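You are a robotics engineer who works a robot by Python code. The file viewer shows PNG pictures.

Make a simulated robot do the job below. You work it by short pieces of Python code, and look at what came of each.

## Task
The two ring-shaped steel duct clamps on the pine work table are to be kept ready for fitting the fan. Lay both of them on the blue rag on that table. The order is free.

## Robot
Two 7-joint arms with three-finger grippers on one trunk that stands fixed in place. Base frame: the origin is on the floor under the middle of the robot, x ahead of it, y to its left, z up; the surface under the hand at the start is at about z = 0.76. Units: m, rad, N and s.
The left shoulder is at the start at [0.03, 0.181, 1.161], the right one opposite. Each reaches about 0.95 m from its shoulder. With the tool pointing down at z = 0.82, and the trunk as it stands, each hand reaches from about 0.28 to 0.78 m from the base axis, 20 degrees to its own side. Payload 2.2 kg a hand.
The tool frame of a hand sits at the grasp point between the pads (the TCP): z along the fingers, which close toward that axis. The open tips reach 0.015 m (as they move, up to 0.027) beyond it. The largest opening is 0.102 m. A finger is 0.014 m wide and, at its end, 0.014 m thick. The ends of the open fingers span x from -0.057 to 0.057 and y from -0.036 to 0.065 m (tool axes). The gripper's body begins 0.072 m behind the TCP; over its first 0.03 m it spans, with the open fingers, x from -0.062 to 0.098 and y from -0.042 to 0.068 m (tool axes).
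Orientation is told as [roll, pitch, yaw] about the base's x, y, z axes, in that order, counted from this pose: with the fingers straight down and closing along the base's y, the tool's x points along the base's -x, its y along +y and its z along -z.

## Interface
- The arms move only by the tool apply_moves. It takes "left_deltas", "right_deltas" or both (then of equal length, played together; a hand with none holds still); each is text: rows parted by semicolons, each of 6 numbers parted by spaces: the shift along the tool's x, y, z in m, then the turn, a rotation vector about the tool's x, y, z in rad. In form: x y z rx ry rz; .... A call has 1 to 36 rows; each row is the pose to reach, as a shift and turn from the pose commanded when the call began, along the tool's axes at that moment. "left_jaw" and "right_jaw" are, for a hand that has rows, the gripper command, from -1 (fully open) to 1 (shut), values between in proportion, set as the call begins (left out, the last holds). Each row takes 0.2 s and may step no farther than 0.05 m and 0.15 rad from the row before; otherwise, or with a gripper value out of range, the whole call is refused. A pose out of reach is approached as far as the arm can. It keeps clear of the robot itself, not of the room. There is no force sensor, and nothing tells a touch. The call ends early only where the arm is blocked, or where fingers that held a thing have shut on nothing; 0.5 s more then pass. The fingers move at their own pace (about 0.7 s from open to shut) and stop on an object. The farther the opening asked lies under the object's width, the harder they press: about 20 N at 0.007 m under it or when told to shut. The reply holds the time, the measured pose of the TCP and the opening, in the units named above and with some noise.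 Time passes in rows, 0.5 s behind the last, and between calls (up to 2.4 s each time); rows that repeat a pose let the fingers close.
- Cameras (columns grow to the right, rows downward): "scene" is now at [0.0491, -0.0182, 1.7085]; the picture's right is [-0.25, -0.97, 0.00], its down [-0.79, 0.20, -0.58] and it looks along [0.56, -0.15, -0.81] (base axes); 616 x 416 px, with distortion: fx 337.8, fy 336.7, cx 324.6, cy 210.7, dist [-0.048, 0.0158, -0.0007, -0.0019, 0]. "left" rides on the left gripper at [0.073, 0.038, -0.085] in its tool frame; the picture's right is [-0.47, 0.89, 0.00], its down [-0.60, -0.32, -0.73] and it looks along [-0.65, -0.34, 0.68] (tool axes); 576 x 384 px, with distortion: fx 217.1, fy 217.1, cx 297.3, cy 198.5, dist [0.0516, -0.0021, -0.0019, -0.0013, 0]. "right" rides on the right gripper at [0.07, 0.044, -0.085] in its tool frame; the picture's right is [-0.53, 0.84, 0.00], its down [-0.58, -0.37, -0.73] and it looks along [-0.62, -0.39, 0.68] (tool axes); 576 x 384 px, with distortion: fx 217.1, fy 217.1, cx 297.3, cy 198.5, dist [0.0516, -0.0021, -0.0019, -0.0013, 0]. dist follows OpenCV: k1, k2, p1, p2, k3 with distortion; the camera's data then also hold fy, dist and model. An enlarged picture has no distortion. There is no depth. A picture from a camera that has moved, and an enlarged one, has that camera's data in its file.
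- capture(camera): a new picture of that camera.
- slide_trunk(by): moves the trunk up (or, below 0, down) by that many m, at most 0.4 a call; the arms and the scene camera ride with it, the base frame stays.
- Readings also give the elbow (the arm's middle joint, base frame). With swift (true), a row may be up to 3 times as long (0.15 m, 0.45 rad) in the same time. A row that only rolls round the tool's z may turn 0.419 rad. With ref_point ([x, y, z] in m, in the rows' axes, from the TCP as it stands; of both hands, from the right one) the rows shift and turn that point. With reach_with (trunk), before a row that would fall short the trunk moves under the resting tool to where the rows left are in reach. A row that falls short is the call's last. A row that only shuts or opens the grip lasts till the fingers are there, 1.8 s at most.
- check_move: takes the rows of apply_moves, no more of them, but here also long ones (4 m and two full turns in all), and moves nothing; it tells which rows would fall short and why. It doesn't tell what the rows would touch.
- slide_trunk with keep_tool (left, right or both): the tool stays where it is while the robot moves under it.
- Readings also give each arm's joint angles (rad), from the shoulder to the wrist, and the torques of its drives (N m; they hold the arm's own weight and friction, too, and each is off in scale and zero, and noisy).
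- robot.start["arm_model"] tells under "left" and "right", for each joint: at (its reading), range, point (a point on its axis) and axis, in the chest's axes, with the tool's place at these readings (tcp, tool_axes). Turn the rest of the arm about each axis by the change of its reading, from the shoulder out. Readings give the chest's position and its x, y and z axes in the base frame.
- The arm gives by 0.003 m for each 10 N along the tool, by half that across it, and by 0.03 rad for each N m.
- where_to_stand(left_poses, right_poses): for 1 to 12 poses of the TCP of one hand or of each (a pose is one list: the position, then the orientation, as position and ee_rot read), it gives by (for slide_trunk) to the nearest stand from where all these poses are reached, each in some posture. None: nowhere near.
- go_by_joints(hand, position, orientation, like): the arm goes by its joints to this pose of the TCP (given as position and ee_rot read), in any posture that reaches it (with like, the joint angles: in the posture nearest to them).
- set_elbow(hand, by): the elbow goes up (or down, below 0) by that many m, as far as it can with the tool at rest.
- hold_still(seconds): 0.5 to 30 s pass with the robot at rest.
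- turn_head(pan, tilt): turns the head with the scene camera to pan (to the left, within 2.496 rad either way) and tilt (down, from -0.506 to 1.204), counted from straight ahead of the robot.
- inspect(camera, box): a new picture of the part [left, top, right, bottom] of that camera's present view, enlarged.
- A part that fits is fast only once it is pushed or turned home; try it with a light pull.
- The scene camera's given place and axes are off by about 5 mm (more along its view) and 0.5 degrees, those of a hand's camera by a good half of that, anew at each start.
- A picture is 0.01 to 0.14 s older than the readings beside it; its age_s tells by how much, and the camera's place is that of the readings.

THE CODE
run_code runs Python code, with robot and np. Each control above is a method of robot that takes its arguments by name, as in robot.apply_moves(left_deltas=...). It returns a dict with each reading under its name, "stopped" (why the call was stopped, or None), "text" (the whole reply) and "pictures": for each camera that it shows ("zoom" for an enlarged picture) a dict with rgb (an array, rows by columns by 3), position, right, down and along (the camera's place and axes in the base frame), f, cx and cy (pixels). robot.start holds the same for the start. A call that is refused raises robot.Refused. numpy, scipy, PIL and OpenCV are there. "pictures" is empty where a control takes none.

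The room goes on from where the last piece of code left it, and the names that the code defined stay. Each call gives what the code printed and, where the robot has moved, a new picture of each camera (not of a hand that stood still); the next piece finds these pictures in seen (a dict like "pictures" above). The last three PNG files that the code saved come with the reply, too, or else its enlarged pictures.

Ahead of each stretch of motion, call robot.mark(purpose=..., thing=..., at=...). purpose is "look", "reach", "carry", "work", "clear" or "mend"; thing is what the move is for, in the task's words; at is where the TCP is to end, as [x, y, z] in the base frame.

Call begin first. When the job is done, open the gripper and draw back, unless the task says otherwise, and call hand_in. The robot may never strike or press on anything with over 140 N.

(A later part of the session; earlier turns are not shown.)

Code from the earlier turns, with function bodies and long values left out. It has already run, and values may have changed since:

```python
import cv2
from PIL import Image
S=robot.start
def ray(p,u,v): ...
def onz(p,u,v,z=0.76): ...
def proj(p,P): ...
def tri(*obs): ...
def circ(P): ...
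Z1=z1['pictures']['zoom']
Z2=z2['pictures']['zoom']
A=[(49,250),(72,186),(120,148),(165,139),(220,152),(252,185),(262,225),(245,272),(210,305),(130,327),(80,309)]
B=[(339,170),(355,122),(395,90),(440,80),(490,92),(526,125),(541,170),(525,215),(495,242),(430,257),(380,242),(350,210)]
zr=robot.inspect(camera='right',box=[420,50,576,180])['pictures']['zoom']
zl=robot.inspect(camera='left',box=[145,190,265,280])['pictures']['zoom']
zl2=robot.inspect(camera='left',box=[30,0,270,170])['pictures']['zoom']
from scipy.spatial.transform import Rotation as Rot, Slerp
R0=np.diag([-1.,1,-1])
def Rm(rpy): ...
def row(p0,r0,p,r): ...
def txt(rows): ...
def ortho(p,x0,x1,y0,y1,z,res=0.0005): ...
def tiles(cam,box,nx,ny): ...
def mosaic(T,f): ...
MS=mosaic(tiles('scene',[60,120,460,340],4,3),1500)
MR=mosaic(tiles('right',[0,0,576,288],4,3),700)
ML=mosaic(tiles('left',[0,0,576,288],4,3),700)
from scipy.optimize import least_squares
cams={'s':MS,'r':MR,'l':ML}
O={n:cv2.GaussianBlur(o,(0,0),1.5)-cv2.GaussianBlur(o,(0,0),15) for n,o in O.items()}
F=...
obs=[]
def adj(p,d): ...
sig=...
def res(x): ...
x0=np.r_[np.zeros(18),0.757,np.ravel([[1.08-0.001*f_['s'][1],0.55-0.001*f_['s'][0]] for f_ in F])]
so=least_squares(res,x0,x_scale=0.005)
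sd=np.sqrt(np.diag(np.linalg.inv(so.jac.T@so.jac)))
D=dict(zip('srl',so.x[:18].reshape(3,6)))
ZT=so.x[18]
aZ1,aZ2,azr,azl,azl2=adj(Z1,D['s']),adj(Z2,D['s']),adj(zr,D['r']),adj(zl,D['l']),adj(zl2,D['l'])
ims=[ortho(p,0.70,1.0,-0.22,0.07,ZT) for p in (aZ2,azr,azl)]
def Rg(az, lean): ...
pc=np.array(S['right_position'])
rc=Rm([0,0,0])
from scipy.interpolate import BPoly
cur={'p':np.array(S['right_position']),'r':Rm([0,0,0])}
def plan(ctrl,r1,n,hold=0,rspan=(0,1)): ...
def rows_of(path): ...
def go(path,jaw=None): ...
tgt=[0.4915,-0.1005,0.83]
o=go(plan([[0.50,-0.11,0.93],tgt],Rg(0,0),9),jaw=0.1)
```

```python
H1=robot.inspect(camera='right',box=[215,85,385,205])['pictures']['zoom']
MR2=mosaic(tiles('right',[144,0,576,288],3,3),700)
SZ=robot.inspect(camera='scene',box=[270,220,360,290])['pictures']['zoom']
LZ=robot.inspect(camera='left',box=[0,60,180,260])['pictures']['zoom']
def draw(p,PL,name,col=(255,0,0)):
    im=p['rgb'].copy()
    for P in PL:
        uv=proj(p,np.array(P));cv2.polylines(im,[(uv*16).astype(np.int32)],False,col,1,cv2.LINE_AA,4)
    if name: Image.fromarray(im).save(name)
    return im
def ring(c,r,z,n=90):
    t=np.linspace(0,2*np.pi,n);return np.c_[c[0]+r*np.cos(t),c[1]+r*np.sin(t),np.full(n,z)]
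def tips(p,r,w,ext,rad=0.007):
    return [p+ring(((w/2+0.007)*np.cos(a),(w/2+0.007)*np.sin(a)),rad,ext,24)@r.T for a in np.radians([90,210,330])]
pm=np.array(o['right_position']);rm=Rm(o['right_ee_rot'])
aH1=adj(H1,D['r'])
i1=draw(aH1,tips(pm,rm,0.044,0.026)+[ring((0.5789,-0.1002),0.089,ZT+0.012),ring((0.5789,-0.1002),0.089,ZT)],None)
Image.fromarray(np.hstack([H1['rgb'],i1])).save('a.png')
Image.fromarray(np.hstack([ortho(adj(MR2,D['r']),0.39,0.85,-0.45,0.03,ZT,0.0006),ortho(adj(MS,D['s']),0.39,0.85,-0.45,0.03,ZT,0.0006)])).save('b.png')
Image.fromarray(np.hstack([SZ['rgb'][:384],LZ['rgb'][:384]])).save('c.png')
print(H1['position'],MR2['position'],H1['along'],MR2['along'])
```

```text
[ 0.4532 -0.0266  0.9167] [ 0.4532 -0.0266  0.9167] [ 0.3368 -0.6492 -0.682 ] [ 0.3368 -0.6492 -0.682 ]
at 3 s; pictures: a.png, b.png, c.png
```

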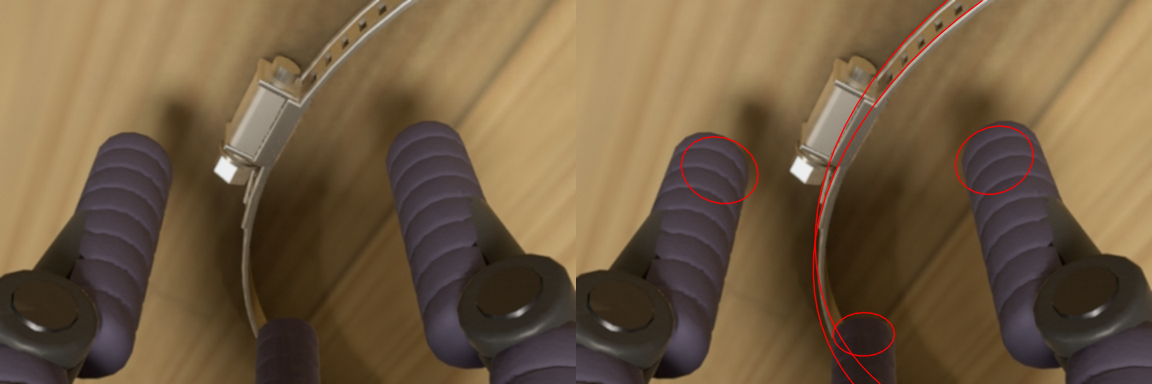

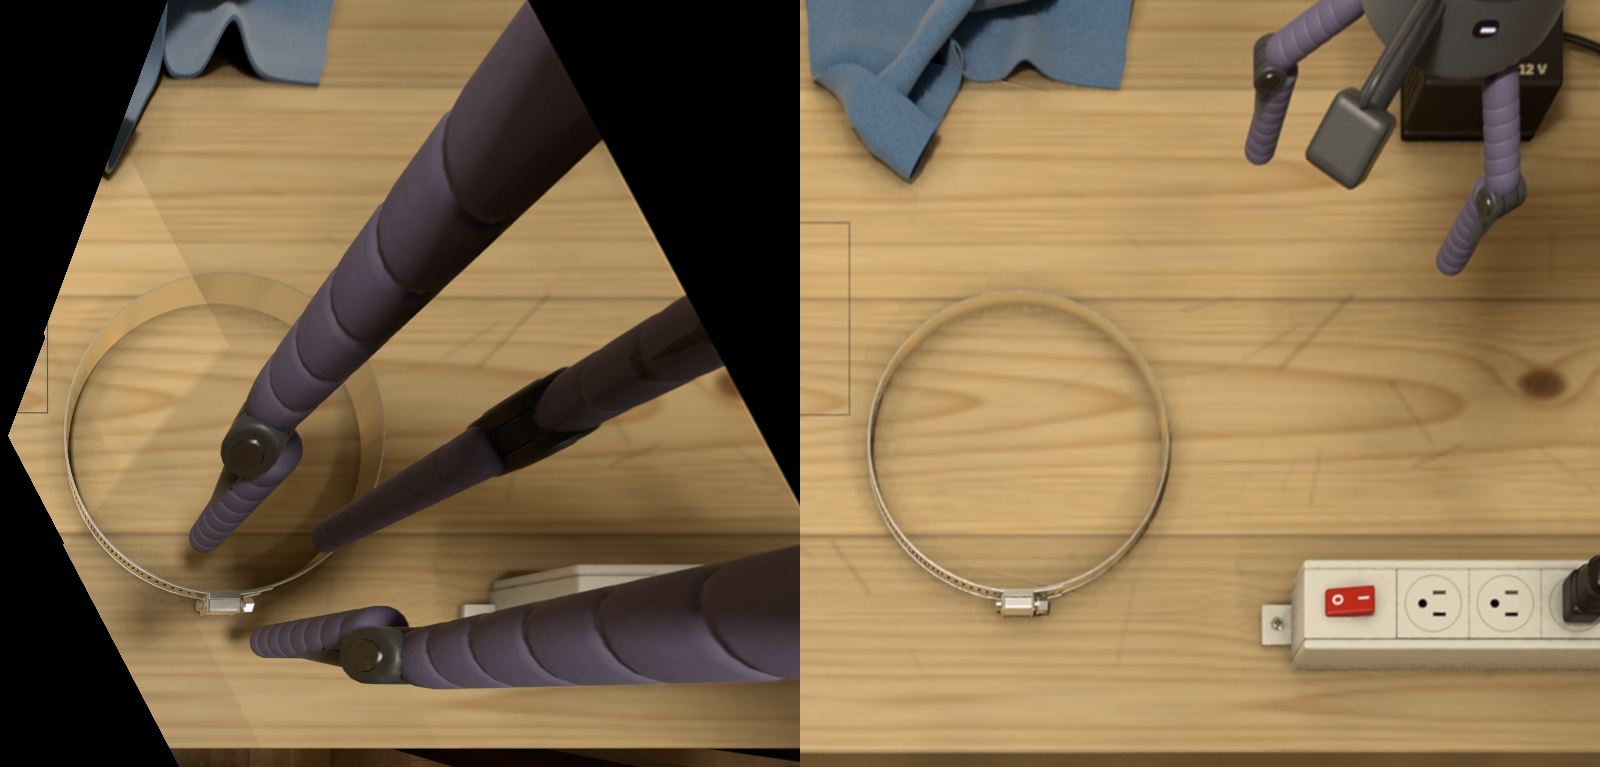

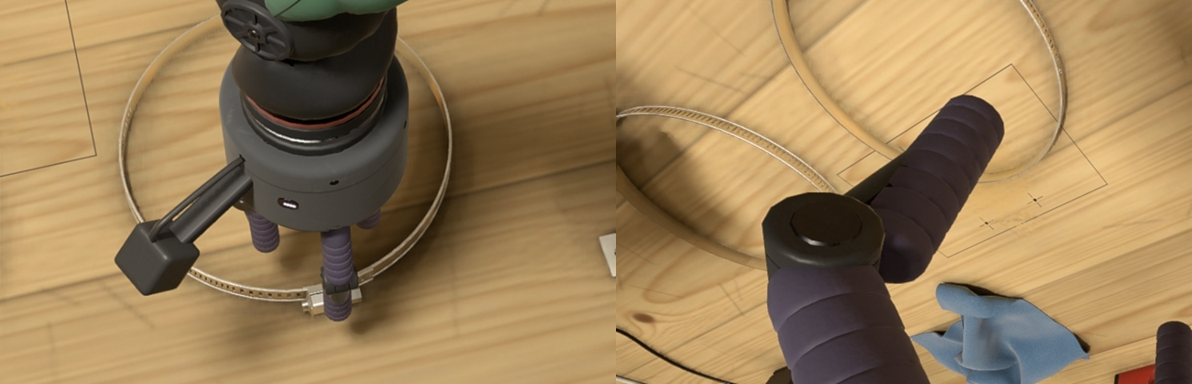

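```python
print(onz(aH1,286,138,ZT+0.013),onz(aH1,240,115,ZT+0.008),onz(aH1,302,106,ZT+0.013),onz(aH1,270,169,ZT+0.013))
g=onz(aH1,286,138,ZT+0.013)
tgt=[g[0]+0.0003,g[1],0.7893]
assert abs(tgt[0]-0.491)<0.004 and abs(tgt[1]+0.1005)<0.004
robot.mark(purpose='reach',thing='right steel duct clamp',at=[float(v) for v in tgt])
o=go(plan([tgt],Rg(0,0),4))
H2=robot.inspect(camera='right',box=[215,100,385,220])['pictures']['zoom']
```

```text
[ 0.4917 -0.0979  0.7743] [ 0.4812 -0.1002  0.7693] [ 0.4912 -0.0896  0.7743] [ 0.4921 -0.1065  0.7743]
{'stopped': None, 't': 4.4, 'right_position': [0.491, -0.0993, 0.7901], 'right_ee_rot': [-0.004, 0.005, -0.524], 'right_gripper_width': 0.044, 'right_joint angles': [-0.065, 0.773, 0.464, 1.6, -0.85, 0.476, 1.384], 'right_joint torques': [-6.88, -25.06, -15.32, -5.06, 0.37, -0.46, 0.03], 'right_elbow': [0.3472, -0.214, 1.3211], 'chest position': [0.0052, 0.0015, 1.1597]}
cmd [ 0.492  -0.0979  0.7893] [ 0.      0.     -0.5236]
at 4 s; pictures: scene, right, 120_zoom.png
```

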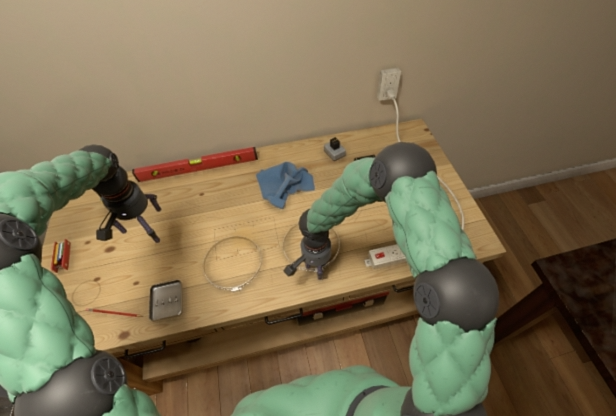

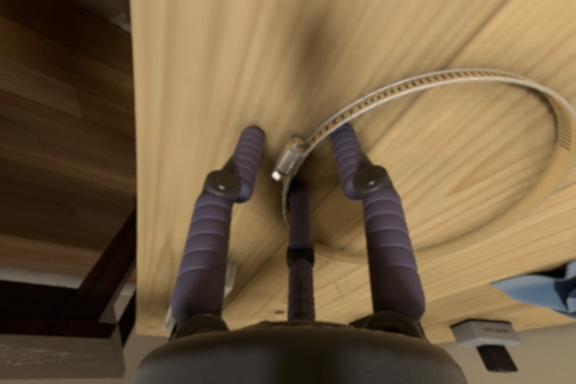

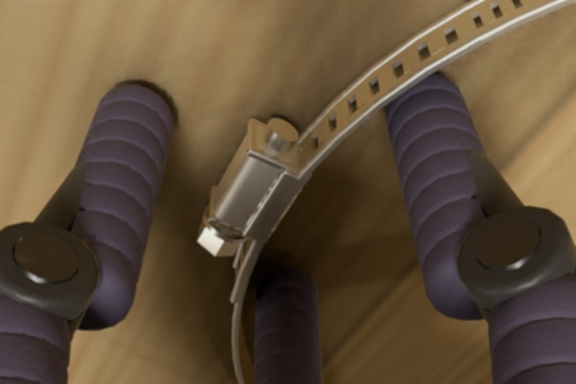

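```python
o=go([(cur['p'],cur['r'])],jaw=1)
H3=robot.inspect(camera='right',box=[215,100,385,220])['pictures']['zoom']
```

```text
{'stopped': None, 't': 5.4, 'right_position': [0.4911, -0.0997, 0.7905], 'right_ee_rot': [0.001, 0.004, -0.523], 'right_gripper_width': 0.0193, 'right_joint angles': [-0.061, 0.771, 0.464, 1.602, -0.845, 0.471, 1.375], 'right_joint torques': [-6.6, -25.12, -14.73, -4.11, 0.4, -0.32, 0.04], 'right_elbow': [0.3512, -0.218, 1.3154], 'chest position': [0.0042, 0.0007, 1.1612]}
cmd [ 0.492  -0.0979  0.7893] [ 0.      0.     -0.5236]
at 5 s; pictures: scene, right, 123_zoom.png
```

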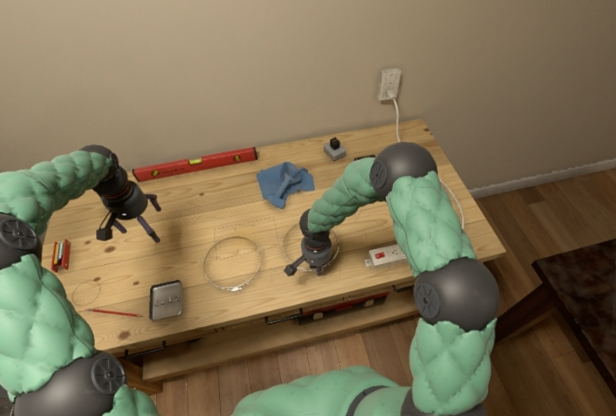

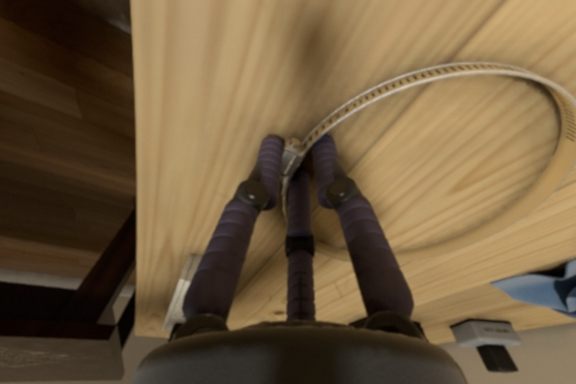

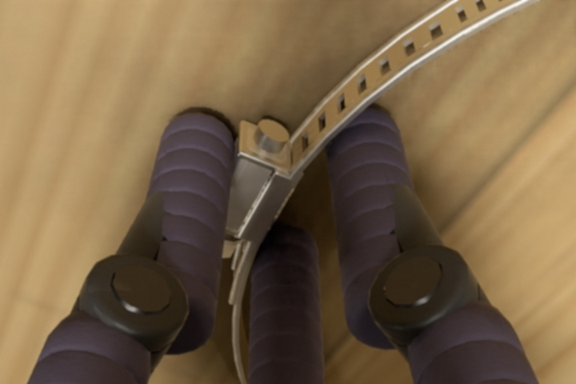

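```python
robot.mark(purpose='carry',thing='right steel duct clamp to the blue rag',at=[0.75,-0.075,0.806])
o=go(plan([[0.492,-0.098,0.865],[0.61,-0.088,0.865]],Rg(0.05,0.08),7,rspan=(0.15,1)))
H4=seen0=o['pictures']
MR3=mosaic(tiles('right',[270,0,576,384],2,4),700)
SZ=robot.inspect(camera='scene',box=[235,135,375,250])['pictures']['zoom']
LZ=robot.inspect(camera='left',box=[0,130,270,310])['pictures']['zoom']
Image.fromarray(MR3['rgb']).save('a.png');Image.fromarray(SZ['rgb']).save('b.png');Image.fromarray(LZ['rgb']).save('c.png')
```

```text
{'stopped': None, 't': 7.4, 'right_position': [0.6099, -0.0881, 0.8676], 'right_ee_rot': [0.04, -0.067, -0.476], 'right_gripper_width': 0.0193, 'right_joint angles': [-0.113, 0.862, 0.269, 1.384, -0.588, 0.667, 1.047], 'right_joint torques': [-7.85, -30.02, -18.62, -7.39, 0.3, -0.55, 0.02], 'right_elbow': [0.3546, -0.2032, 1.3315], 'chest position': [0.0045, 0.0007, 1.1612]}
cmd [ 0.61  -0.088  0.865] [ 0.0401 -0.0693 -0.475 ]
at 7 s; pictures: scene, right, a.png, b.png, c.png
```

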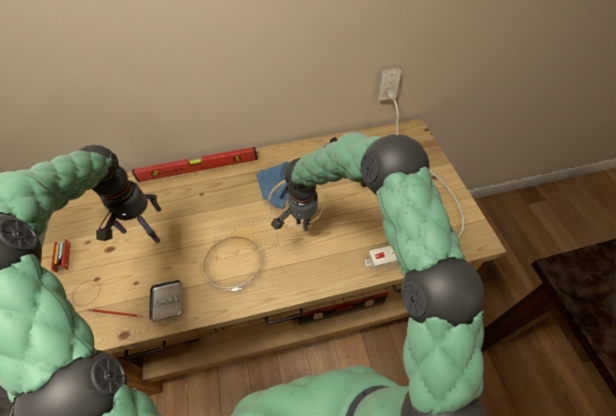

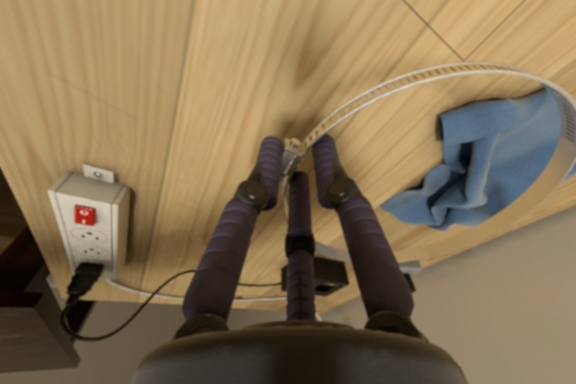

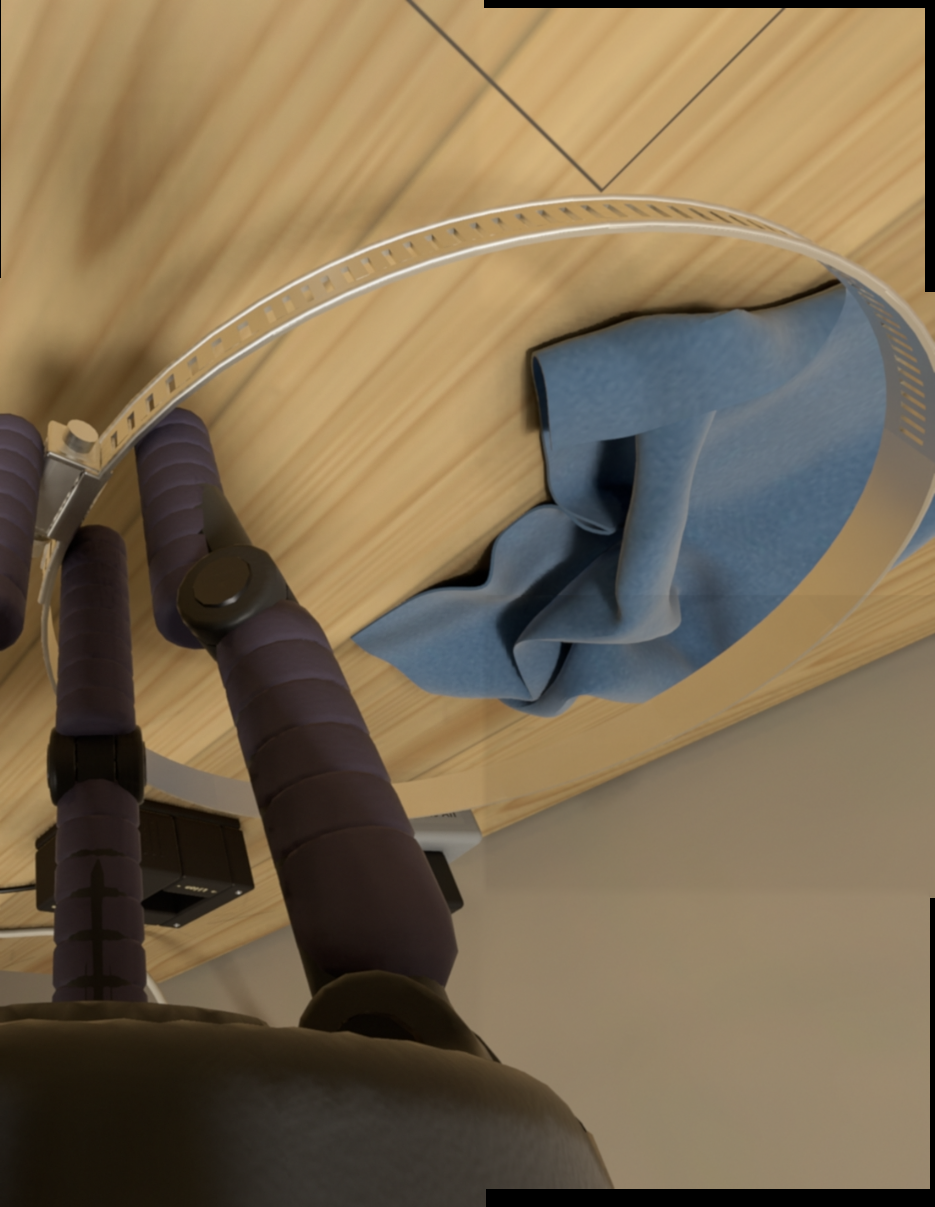

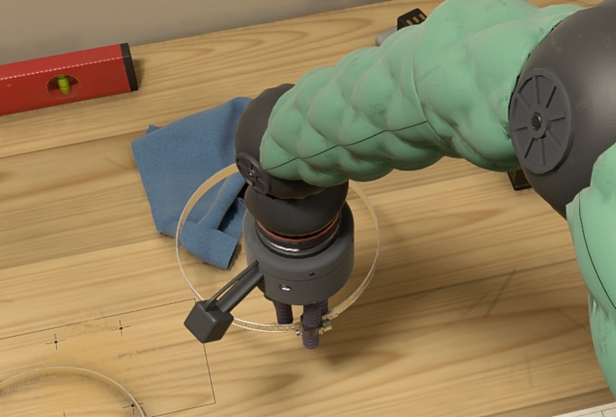

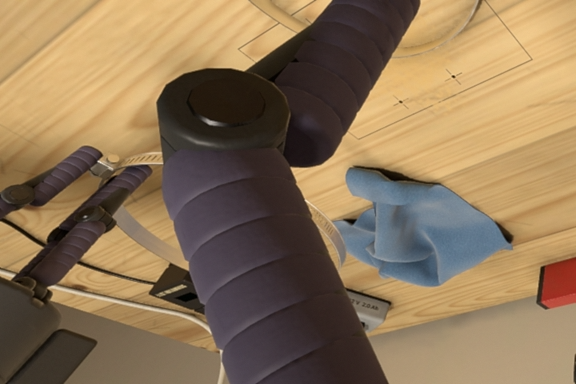

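```python
aM=adj(MR3,D['r']);pm=np.array(o['right_position']);rm=Rm(o['right_ee_rot'])
G=Rg(0,0)
def held(pm,rm,q):
    W=rm@G.T
    return pm+W@q[:3], W@Rot.from_rotvec([q[3],q[4],0]).as_matrix()
def fit_held(aM,pm,rm,bot,top):
    def rs(q):
        c,W=held(pm,rm,q);r=[]
        for L,h in ((bot,0),(top,0.012)):
            for u,v in L:
                o_,d=ray(aM,u,v);oo=W.T@(o_-c);dd=W.T@d;X=oo+dd*(h-oo[2])/dd[2];r.append(np.hypot(*X[:2])-0.0885)
        return r
    s=least_squares(rs,[0.088,0,-0.028,0,0]);return s.x,np.std(s.fun)
qh,e=fit_held(aM,pm,rm,[(200,345),(350,252),(500,208),(620,196),(750,218),(887,400),(850,520),(750,634),(600,724),(450,777),(200,778)],[(200,385),(350,293),(500,245),(650,227),(800,250),(935,490),(830,635),(700,724),(500,800),(200,805),(45,640)])
print(qh,e)
for n,a,b in [('foldc',(553,446),(309,309)),('foldtip',(535,355),(297,358)),('loop',(612,531),(311,248)),('peak',(680,625),(312,155)),('flap',(535,698),(405,146)),('rf1',(637,436),(278,297)),('rf2',(715,411),(250,286)),('wr',(487,586),(381,249)),('corner',(352,637),(472,252)),('lc',(845,284),(190,300)),('rb',(550,716),(415,126))]:
    print(n,tri((aM,*a),(aZ2,*b)))
def ringpts(p,r,q,h=0):
    c,W=held(np.array(p),r,q);return c+ring((0,0),0.0885,h)@W.T
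pt=np.array([0.750,-0.079,0.805]);rt=Rg(0.08,0.13)
RP=ringpts(pt,rt,qh);print(RP.mean(0),RP[::9])
PL=[RP]+tips(pt,rt,0.02,0.027)
Image.fromarray(np.hstack([draw(aZ2,PL,None)[:384],draw(azl,PL,None),draw(aM,PL,None)[250:740:1,300:][:384]])).save('a.png')
RP2=RP.copy();RP2[:,2]=ZT
Image.fromarray(np.hstack([draw(aZ2,[RP2],None)[:384],draw(azl,[RP2],None)])).save('b.png')
```

```text
[ 0.0862  0.0018 -0.0293 -0.0017  0.002 ] 0.0007256803086606554
foldc (array([ 0.7671, -0.0504,  0.7743]), [np.float64(0.00038286620583221796), np.float64(0.0003828662058321964)])
foldtip (array([ 0.7348, -0.0354,  0.7709]), [np.float64(0.0015650876581312391), np.float64(0.0015650876581312962)])
loop (array([ 0.8049, -0.0595,  0.7869]), [np.float64(0.0007090346134042821), np.float64(0.0007090346134043124)])
peak (array([ 0.8791, -0.0744,  0.7899]), [np.float64(0.00037733461676808664), np.float64(0.00037733461676822623)])
flap (array([ 0.8731, -0.1344,  0.7891]), [np.float64(0.001376523615935072), np.float64(0.0013765236159352023)])
rf1 (array([ 0.7696, -0.0331,  0.7891]), [np.float64(0.00015460087248434924), np.float64(0.0001546008724843695)])
rf2 (array([ 0.7834, -0.0174,  0.7879]), [np.float64(0.00039552047706262514), np.float64(0.000395520477062621)])
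wr (array([ 0.8018, -0.1026,  0.7772]), [np.float64(0.0016309120889292953), np.float64(0.0016309120889292056)])
corner (array([ 0.7987, -0.1616,  0.7597]), [np.float64(0.0013712541984932883), np.float64(0.0013712541984934677)])
lc (array([0.7952, 0.0213, 0.7708]), [np.float64(0.000645752805247763), np.float64(0.0006457528052477263)])
rb (array([ 0.8902, -0.142 ,  0.7898]), [np.float64(0.0043188701019003534), np.float64(0.004318870101900385)])
[ 0.8398 -0.07    0.7872] [[ 0.9263 -0.0631  0.7984]
 [ 0.9051 -0.0121  0.7961]
 [ 0.858   0.0163  0.7903]
 [ 0.8034  0.0109  0.7832]
 [ 0.7627 -0.0261  0.7777]
 [ 0.7517 -0.0802  0.7758]
 [ 0.7747 -0.1304  0.7783]
 [ 0.8228 -0.1571  0.7843]
 [ 0.8771 -0.1498  0.7913]
 [ 0.9165 -0.1114  0.7967]]
at 7 s; pictures: a.png, b.png
```

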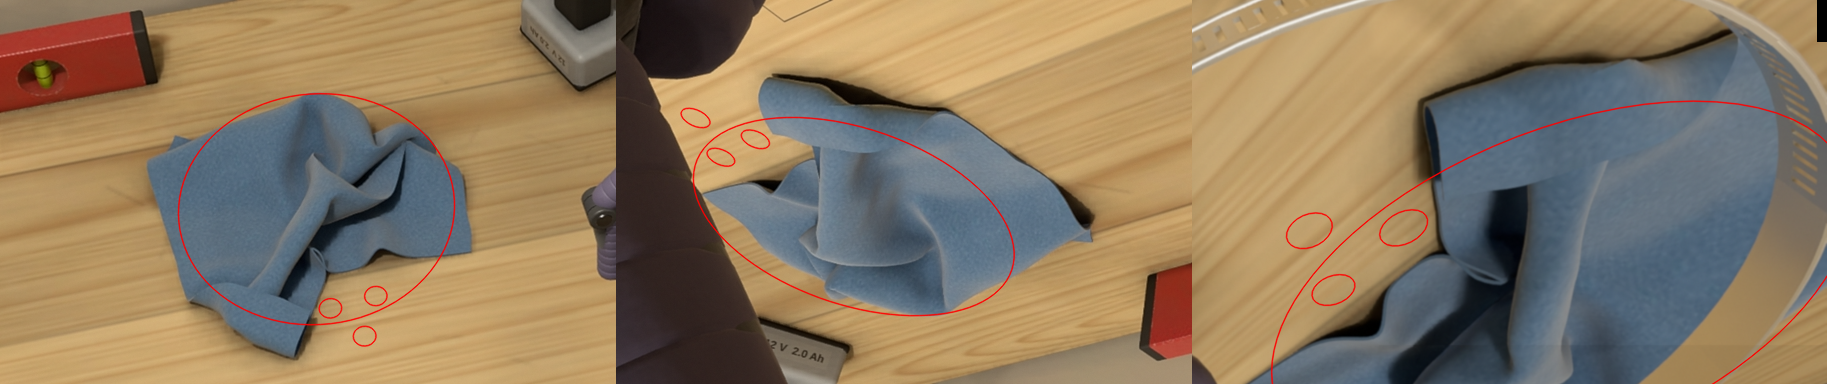

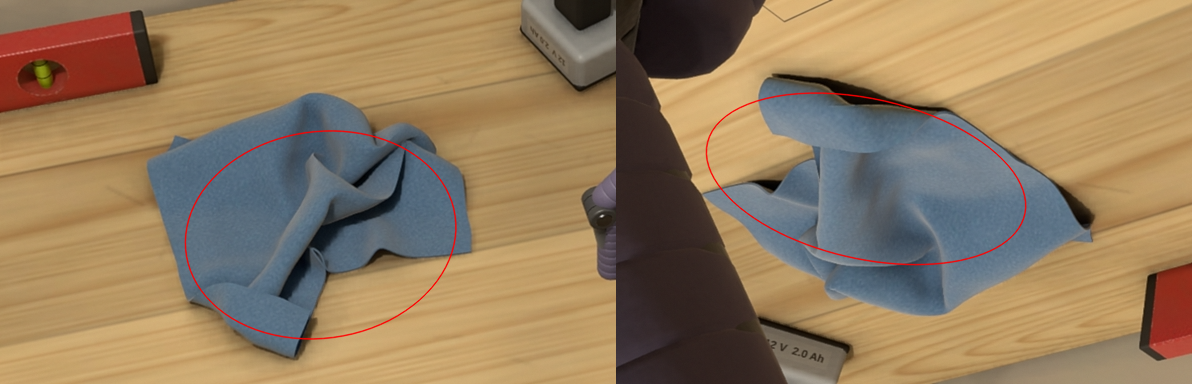

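```python
rt=Rg(0.16,0.12);W=rt@G.T
pt=np.array([0.840,-0.061,0])-W@qh[:3];pt[2]=0.815
print(pt)
path=plan([[0.73,pt[1],0.865],[pt[0],pt[1],0.865],pt],rt,8,rspan=(0,0.7))
c=robot.check_move(right_deltas=rows_of(path))['text'];print(c)
assert 'every row' in c
robot.mark(purpose='carry',thing='right steel duct clamp to the blue rag',at=[float(v) for v in pt])
o=go(path)
def look():
    global MRx,SZ,LZ
    MRx=mosaic(tiles('right',[240,20,576,320],2,3),600)
    SZ=robot.inspect(camera='scene',box=[235,145,335,220])['pictures']['zoom']
    LZ=robot.inspect(camera='left',box=[145,190,265,280])['pictures']['zoom']
    Image.fromarray(MRx['rgb']).save('a.png');Image.fromarray(np.vstack([np.hstack([Z2['rgb'][:384],zl['rgb']]),np.hstack([SZ['rgb'][:384],LZ['rgb']])])).save('b.png')
look()
```

```text
[ 0.7523 -0.077   0.815 ]
every row is in reach
{'stopped': None, 't': 10.2, 'right_position': [0.754, -0.0785, 0.817], 'right_ee_rot': [0.061, -0.107, -0.368], 'right_gripper_width': 0.0193, 'right_joint angles': [-0.077, 1.463, -0.009, 0.653, -0.414, 0.97, 0.646], 'right_joint torques': [-9.91, -36.38, -20.86, -9.5, 0.46, -0.62, 0.02], 'right_elbow': [0.4058, -0.1537, 1.1752], 'chest position': [0.0047, 0.0006, 1.1608]}
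cmd [ 0.7523 -0.077   0.815 ] [ 0.0602 -0.1039 -0.3667]
at 10 s; pictures: scene, right, a.png, b.png
```

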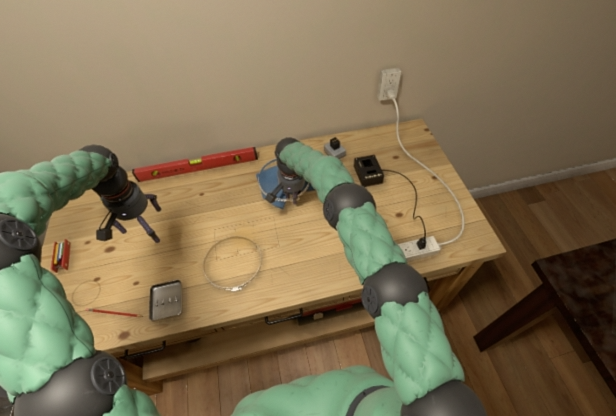

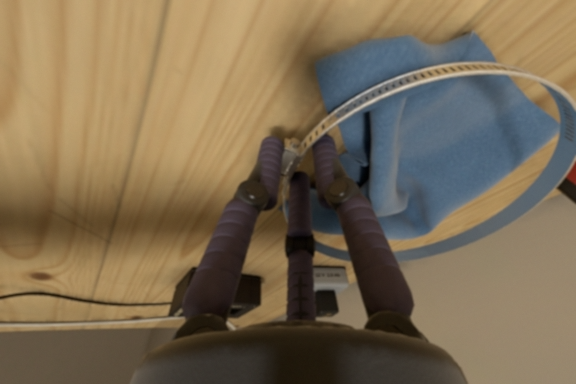

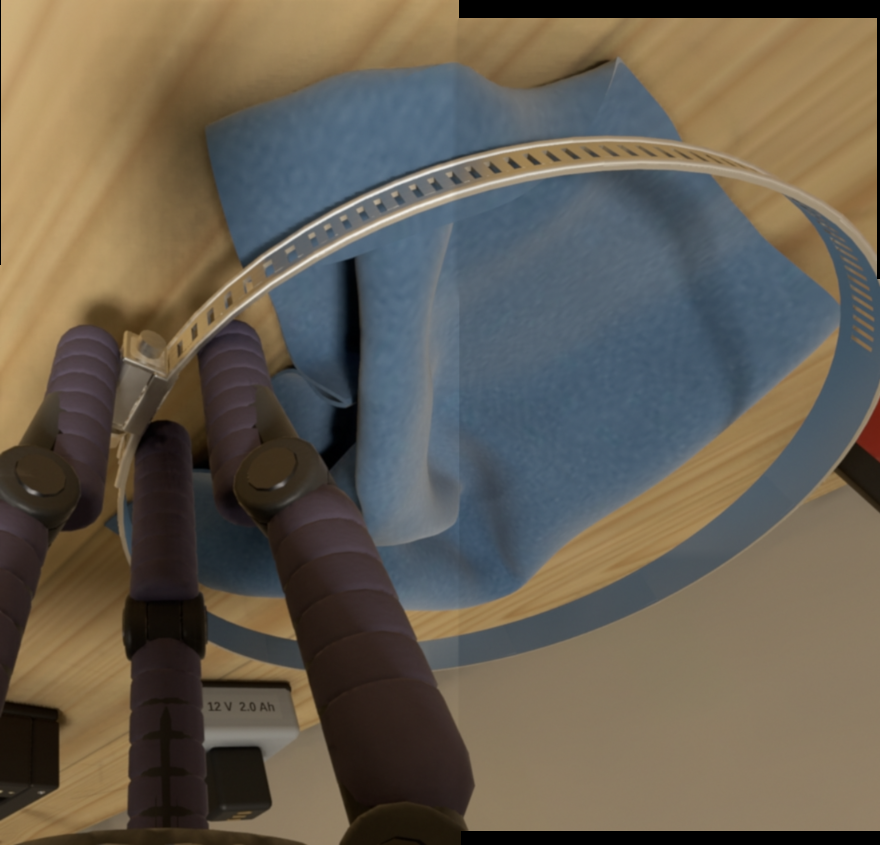

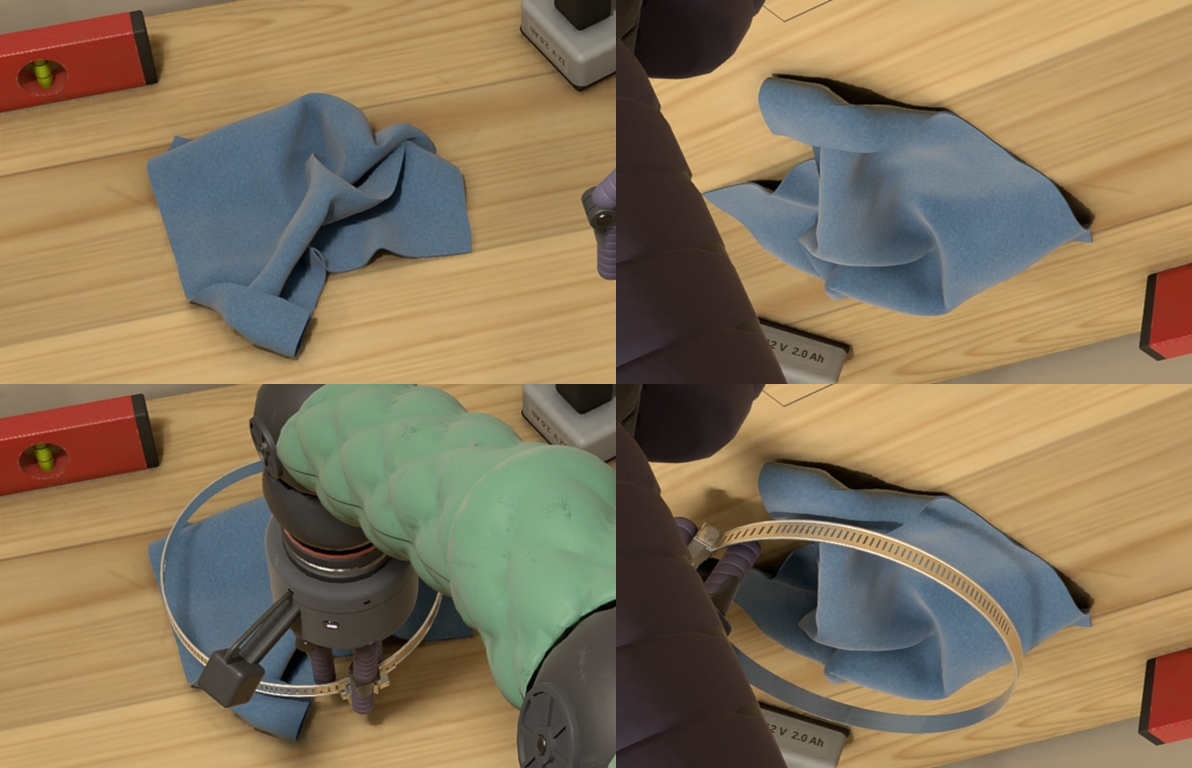

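```python
pt2=pt+np.array([0.0,0,-0.006]);rt2=Rg(0.16,0.07)
path=plan([pt2],rt2,3)
c=robot.check_move(right_deltas=rows_of(path))['text'];print(c)
assert 'every row' in c
robot.mark(purpose='carry',thing='right steel duct clamp to the blue rag',at=[float(v) for v in pt2])
o=go(path);look()
```

```text
every row is in reach
{'stopped': None, 't': 12.1, 'right_position': [0.7525, -0.078, 0.8114], 'right_ee_rot': [0.035, -0.057, -0.366], 'right_gripper_width': 0.0193, 'right_joint angles': [-0.075, 1.592, -0.082, 0.506, -0.382, 1.107, 0.597], 'right_joint torques': [-9.74, -37.18, -20.94, -9.38, 0.38, -0.55, 0.05], 'right_elbow': [0.4046, -0.1461, 1.141], 'chest position': [0.0048, 0.0006, 1.1608]}
cmd [ 0.7523 -0.077   0.809 ] [ 0.035  -0.0606 -0.3647]
at 12 s; pictures: scene, right, a.png, b.png
```

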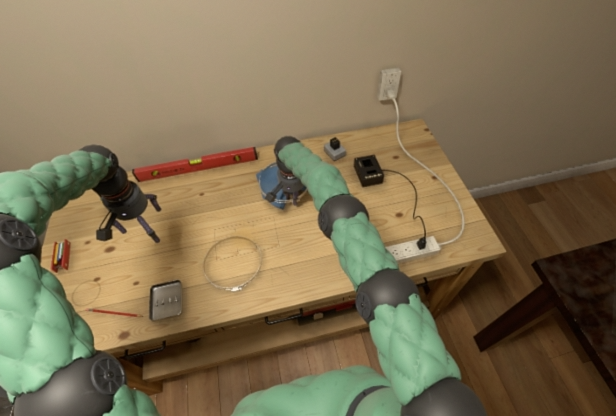

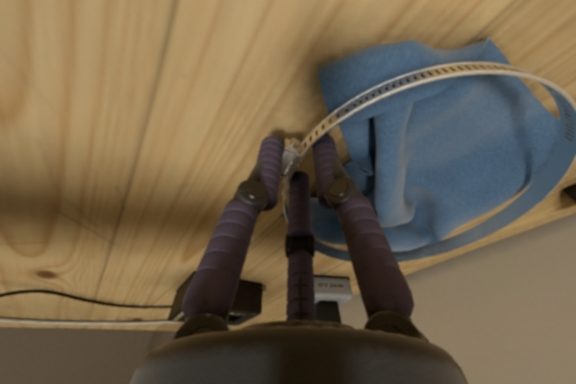

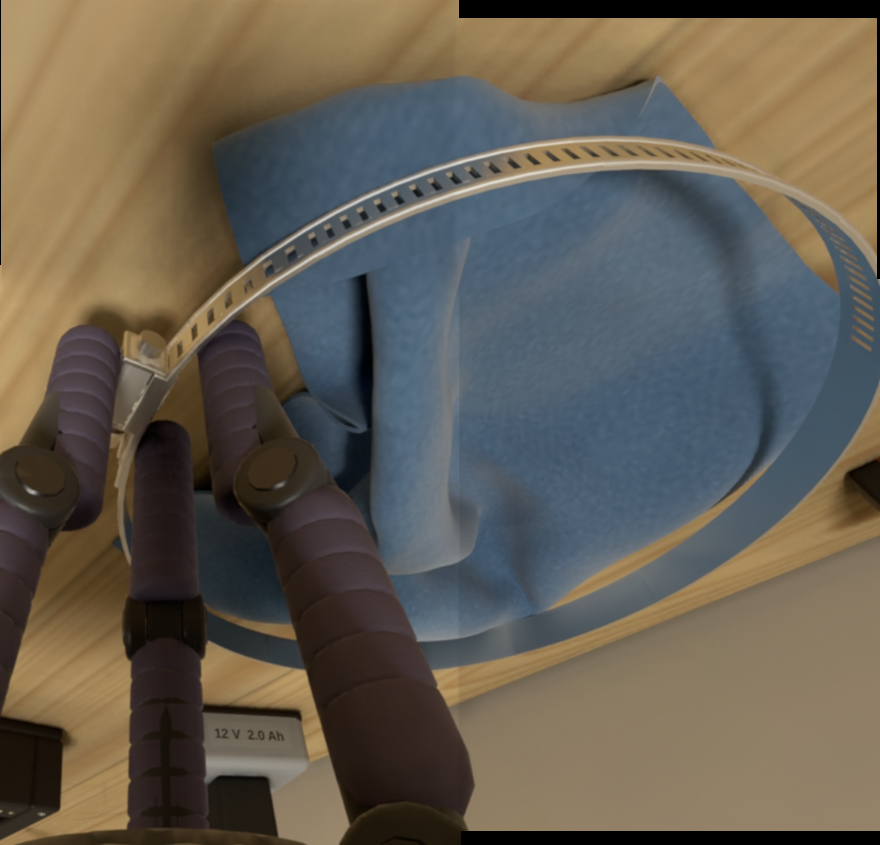

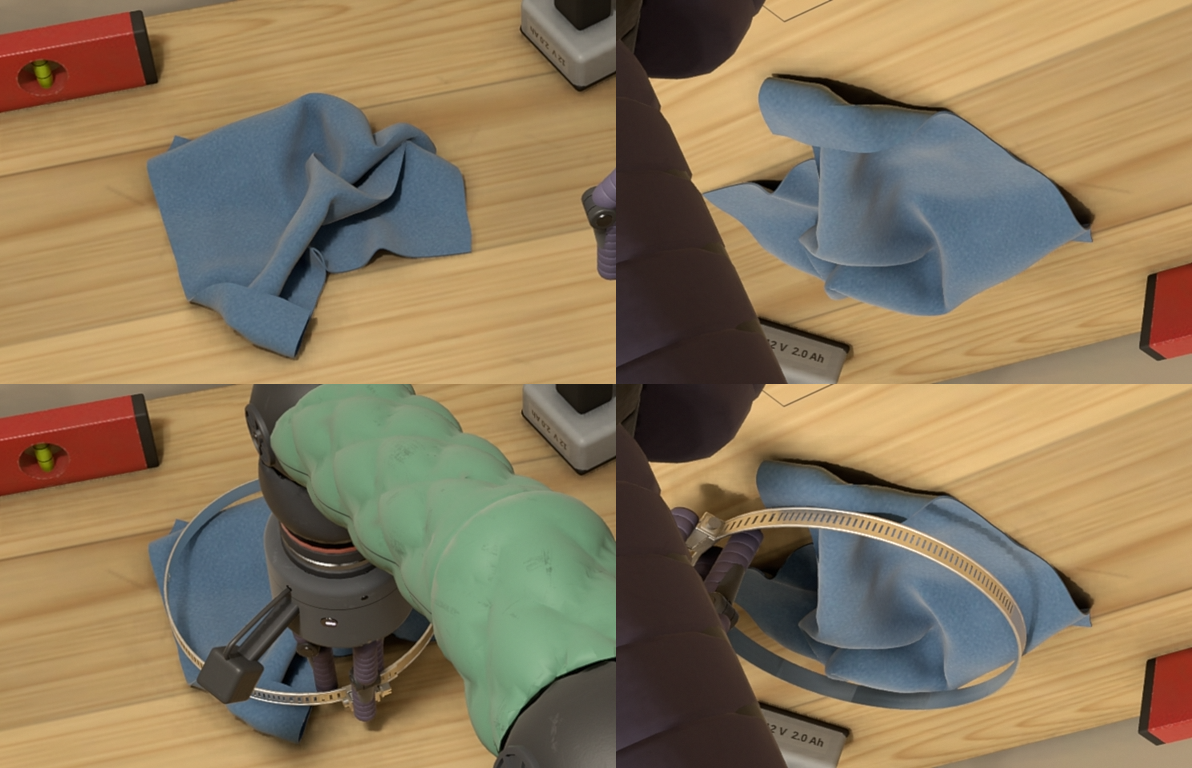

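```python
robot.mark(purpose='clear',thing='right steel duct clamp',at=[float(v) for v in pt2])
o=go([(cur['p'],cur['r'])],jaw=0.1);look()
```

```text
{'stopped': None, 't': 12.8, 'right_position': [0.7521, -0.0781, 0.8114], 'right_ee_rot': [0.033, -0.058, -0.367], 'right_gripper_width': 0.0444, 'right_joint angles': [-0.075, 1.593, -0.084, 0.506, -0.382, 1.11, 0.597], 'right_joint torques': [-9.62, -35.83, -21.07, -9.72, 0.43, -0.51, -0.01], 'right_elbow': [0.4046, -0.1461, 1.141], 'chest position': [0.0047, 0.0006, 1.1608]}
cmd [ 0.7523 -0.077   0.809 ] [ 0.035  -0.0606 -0.3647]
at 13 s; pictures: scene, right, a.png, b.png
```

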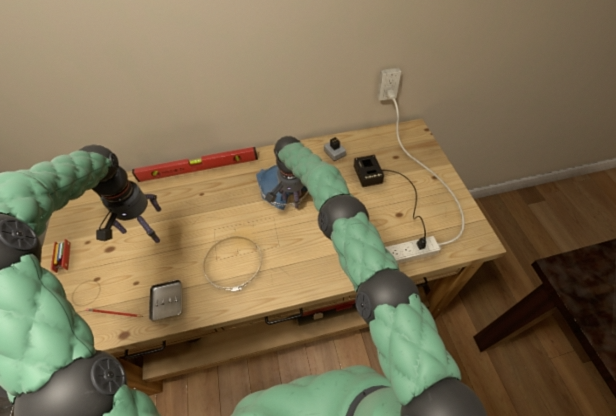

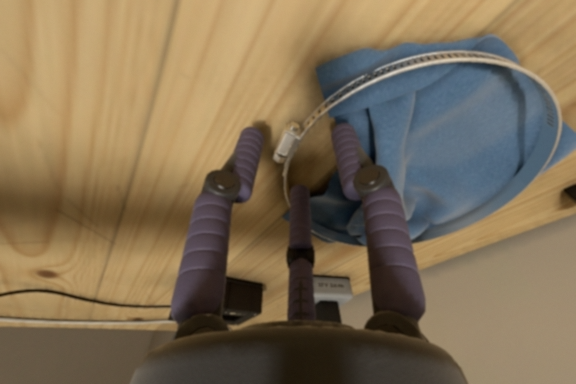

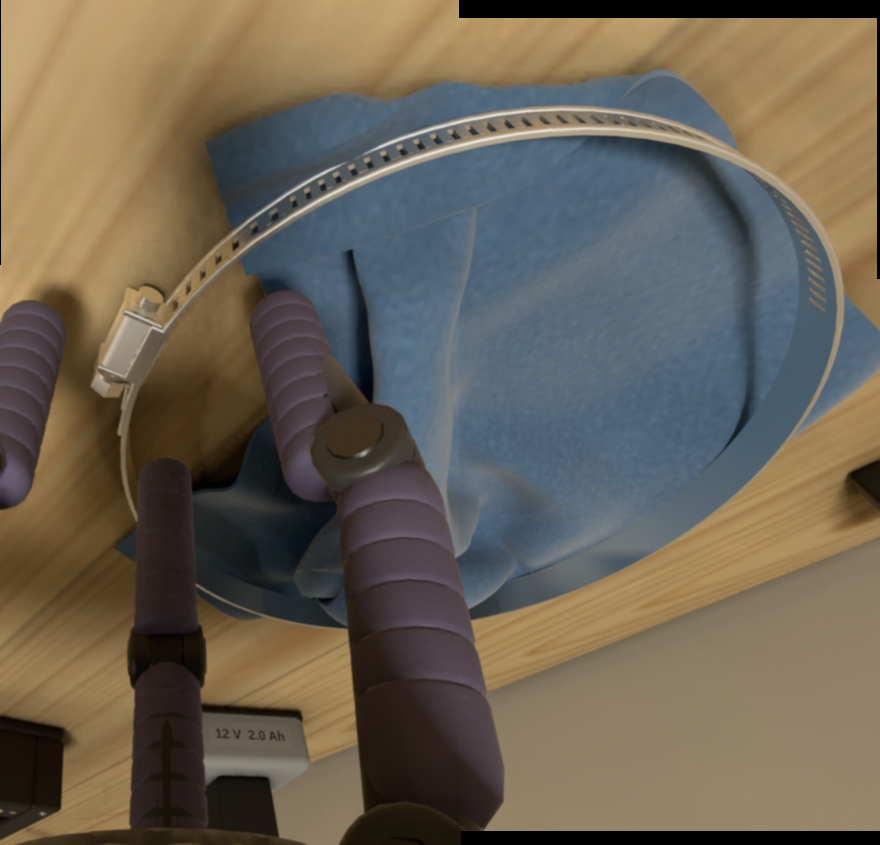

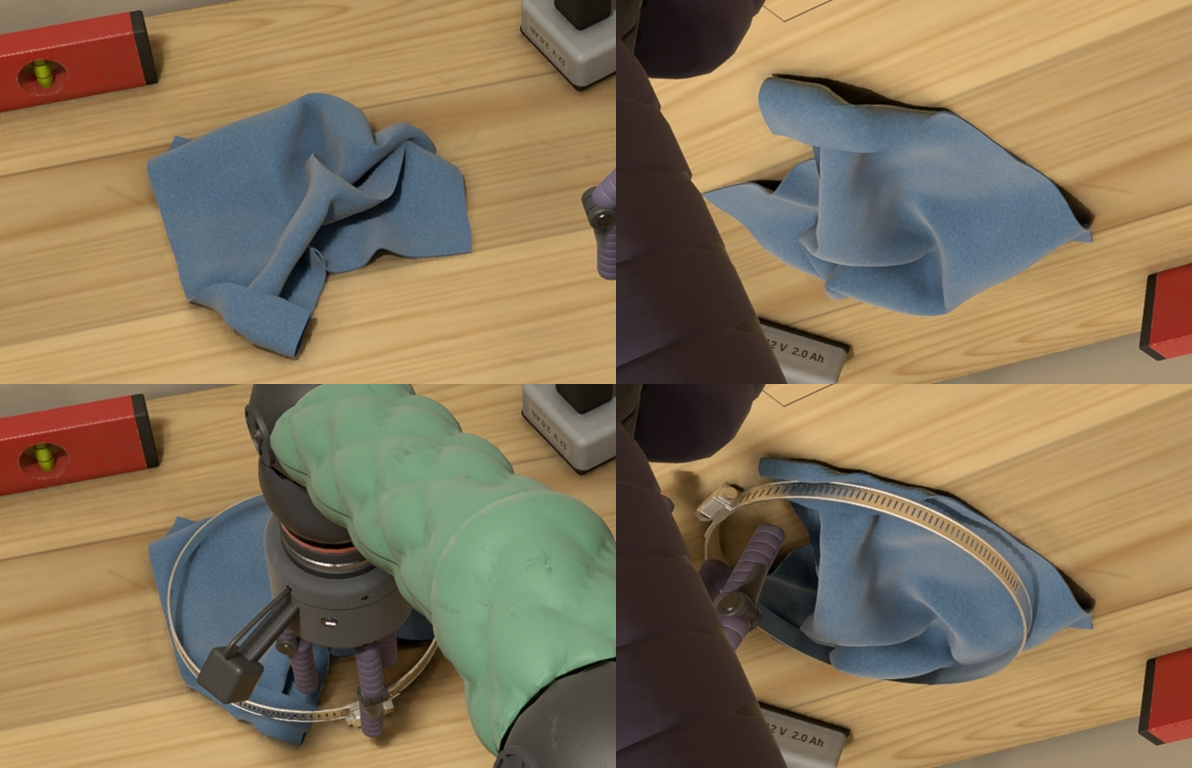

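```python
tgt=[0.4917,0.1495,0.83]
path=plan([[0.748,-0.077,0.885],[0.50,0.14,0.90],tgt],Rg(0,0),12,rspan=(0.15,0.95))
c=robot.check_move(right_deltas=rows_of(path))['text'];print(c,np.array([p for p,r in path]))
assert 'every row' in c
robot.mark(purpose='reach',thing='left steel duct clamp',at=tgt)
o=go(path)
H1=robot.inspect(camera='right',box=[215,85,385,205])['pictures']['zoom']
SZ=robot.inspect(camera='scene',box=[235,145,335,220])['pictures']['zoom']
LZ=robot.inspect(camera='left',box=[145,190,265,280])['pictures']['zoom']
```

```text
every row is in reach [[ 0.7491 -0.0748  0.8219]
 [ 0.7362 -0.0643  0.8384]
 [ 0.7147 -0.0461  0.8524]
 [ 0.6874 -0.0227  0.863 ]
 [ 0.6565  0.004   0.8702]
 [ 0.6238  0.0324  0.8742]
 [ 0.5911  0.061   0.8749]
 [ 0.5599  0.0884  0.8723]
 [ 0.5322  0.1128  0.866 ]
 [ 0.51    0.1327  0.8558]
 [ 0.4959  0.1454  0.8421]
 [ 0.4917  0.1495  0.83  ]]
{'stopped': None, 't': 16.6, 'right_position': [0.4925, 0.1483, 0.8313], 'right_ee_rot': [-0.002, 0.001, -0.524], 'right_gripper_width': 0.0444, 'right_joint angles': [-0.539, 1.063, 0.3, 1.346, -0.49, 0.677, 1.484], 'right_joint torques': [-6.88, -29.4, -18.73, -7.35, 0.53, -0.34, -0.01], 'right_elbow': [0.3333, -0.0411, 1.3101], 'chest position': [0.005, 0.0009, 1.1603]}
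cmd [0.4917 0.1495 0.83  ] [ 0.      0.     -0.5236]
at 17 s; pictures: scene, right, 171_zoom.png, 172_zoom.png, 173_zoom.png
```

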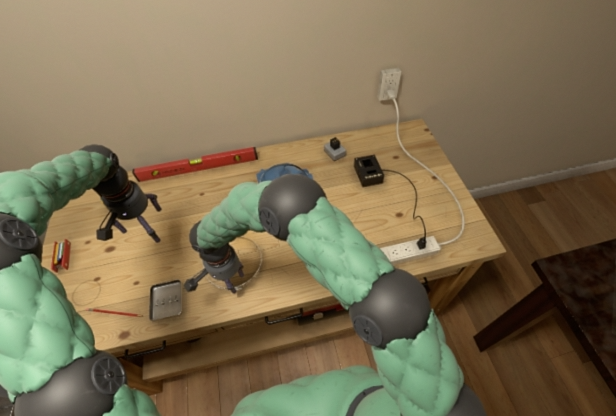

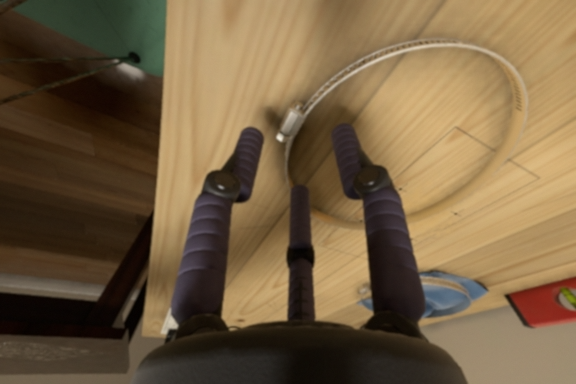

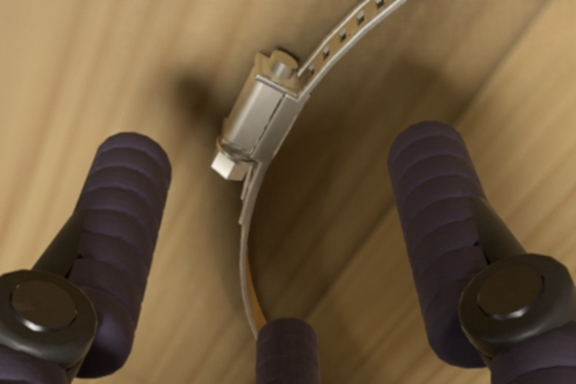

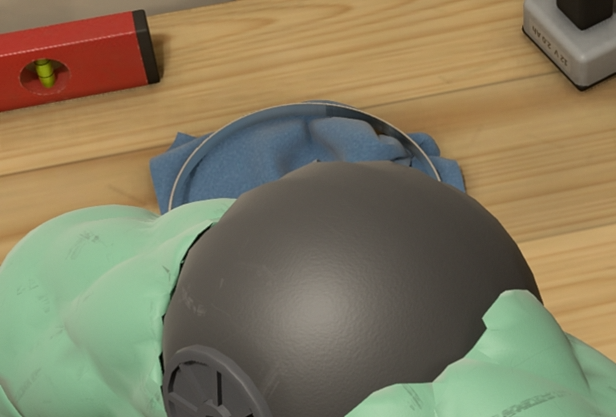

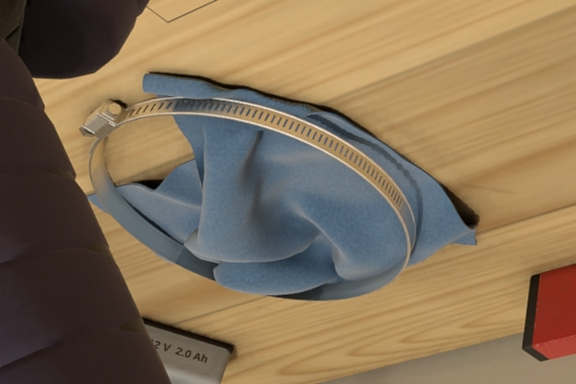

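```python
aH1=adj(H1,D['r']);g=onz(aH1,284,131,ZT+0.013);print(g)
aSZ,aLZ=adj(SZ,D['s']),adj(LZ,D['l'])
def fit_ring(obs,c0):
    def rs(q):
        W=Rot.from_rotvec([q[3],q[4],0]).as_matrix();r=[]
        for p,h,L in obs:
            uv=proj(p,q[:3]+ring((0,0),0.0887,h,3000)@W.T)
            for u in L:
                d=np.linalg.norm(uv-u,axis=1);i=min(d.argmin(),2998);t=uv[i+1]-uv[i];t/=np.linalg.norm(t);e=u-uv[i];r.append(t[0]*e[1]-t[1]*e[0])
        return r
    s=least_squares(rs,np.r_[c0,0,0],diff_step=1e-5);return s.x,np.std(s.fun)
q1,e=fit_ring([(aSZ,0.012,[(169,207),(190,158),(235,121),(300,103),(370,114),(415,145),(441,180)]),(aLZ,0.012,[(150,115),(200,113),(270,126),(340,160),(390,201),(411,245),(385,285),(320,300),(240,291),(170,262),(115,219),(90,170)])],[0.84,-0.06,0.775]);print(q1,e)
tgt=[g[0]+0.0003,g[1]-0.0005,0.7893]
assert abs(tgt[0]-0.491)<0.004 and abs(tgt[1]-0.151)<0.004
robot.mark(purpose='reach',thing='left steel duct clamp',at=[float(v) for v in tgt])
o=go(plan([tgt],Rg(0,0),4))
H2=robot.inspect(camera='right',box=[215,100,385,220])['pictures']['zoom']
```

```text
[0.492  0.1522 0.7743]
[ 0.8415 -0.0621  0.7701  0.0433 -0.0867] 1.1029878699005218
{'stopped': None, 't': 17.9, 'right_position': [0.4913, 0.1505, 0.7909], 'right_ee_rot': [-0.002, 0.001, -0.524], 'right_gripper_width': 0.0444, 'right_joint angles': [-0.522, 1.14, 0.318, 1.288, -0.524, 0.641, 1.504], 'right_joint torques': [-7.07, -29.68, -17.43, -7.02, 0.33, -0.44, 0.07], 'right_elbow': [0.3419, -0.0347, 1.2812], 'chest position': [0.0051, 0.0009, 1.1603]}
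cmd [0.4923 0.1517 0.7893] [ 0.      0.     -0.5236]
at 18 s; pictures: scene, right, 176_zoom.png
```

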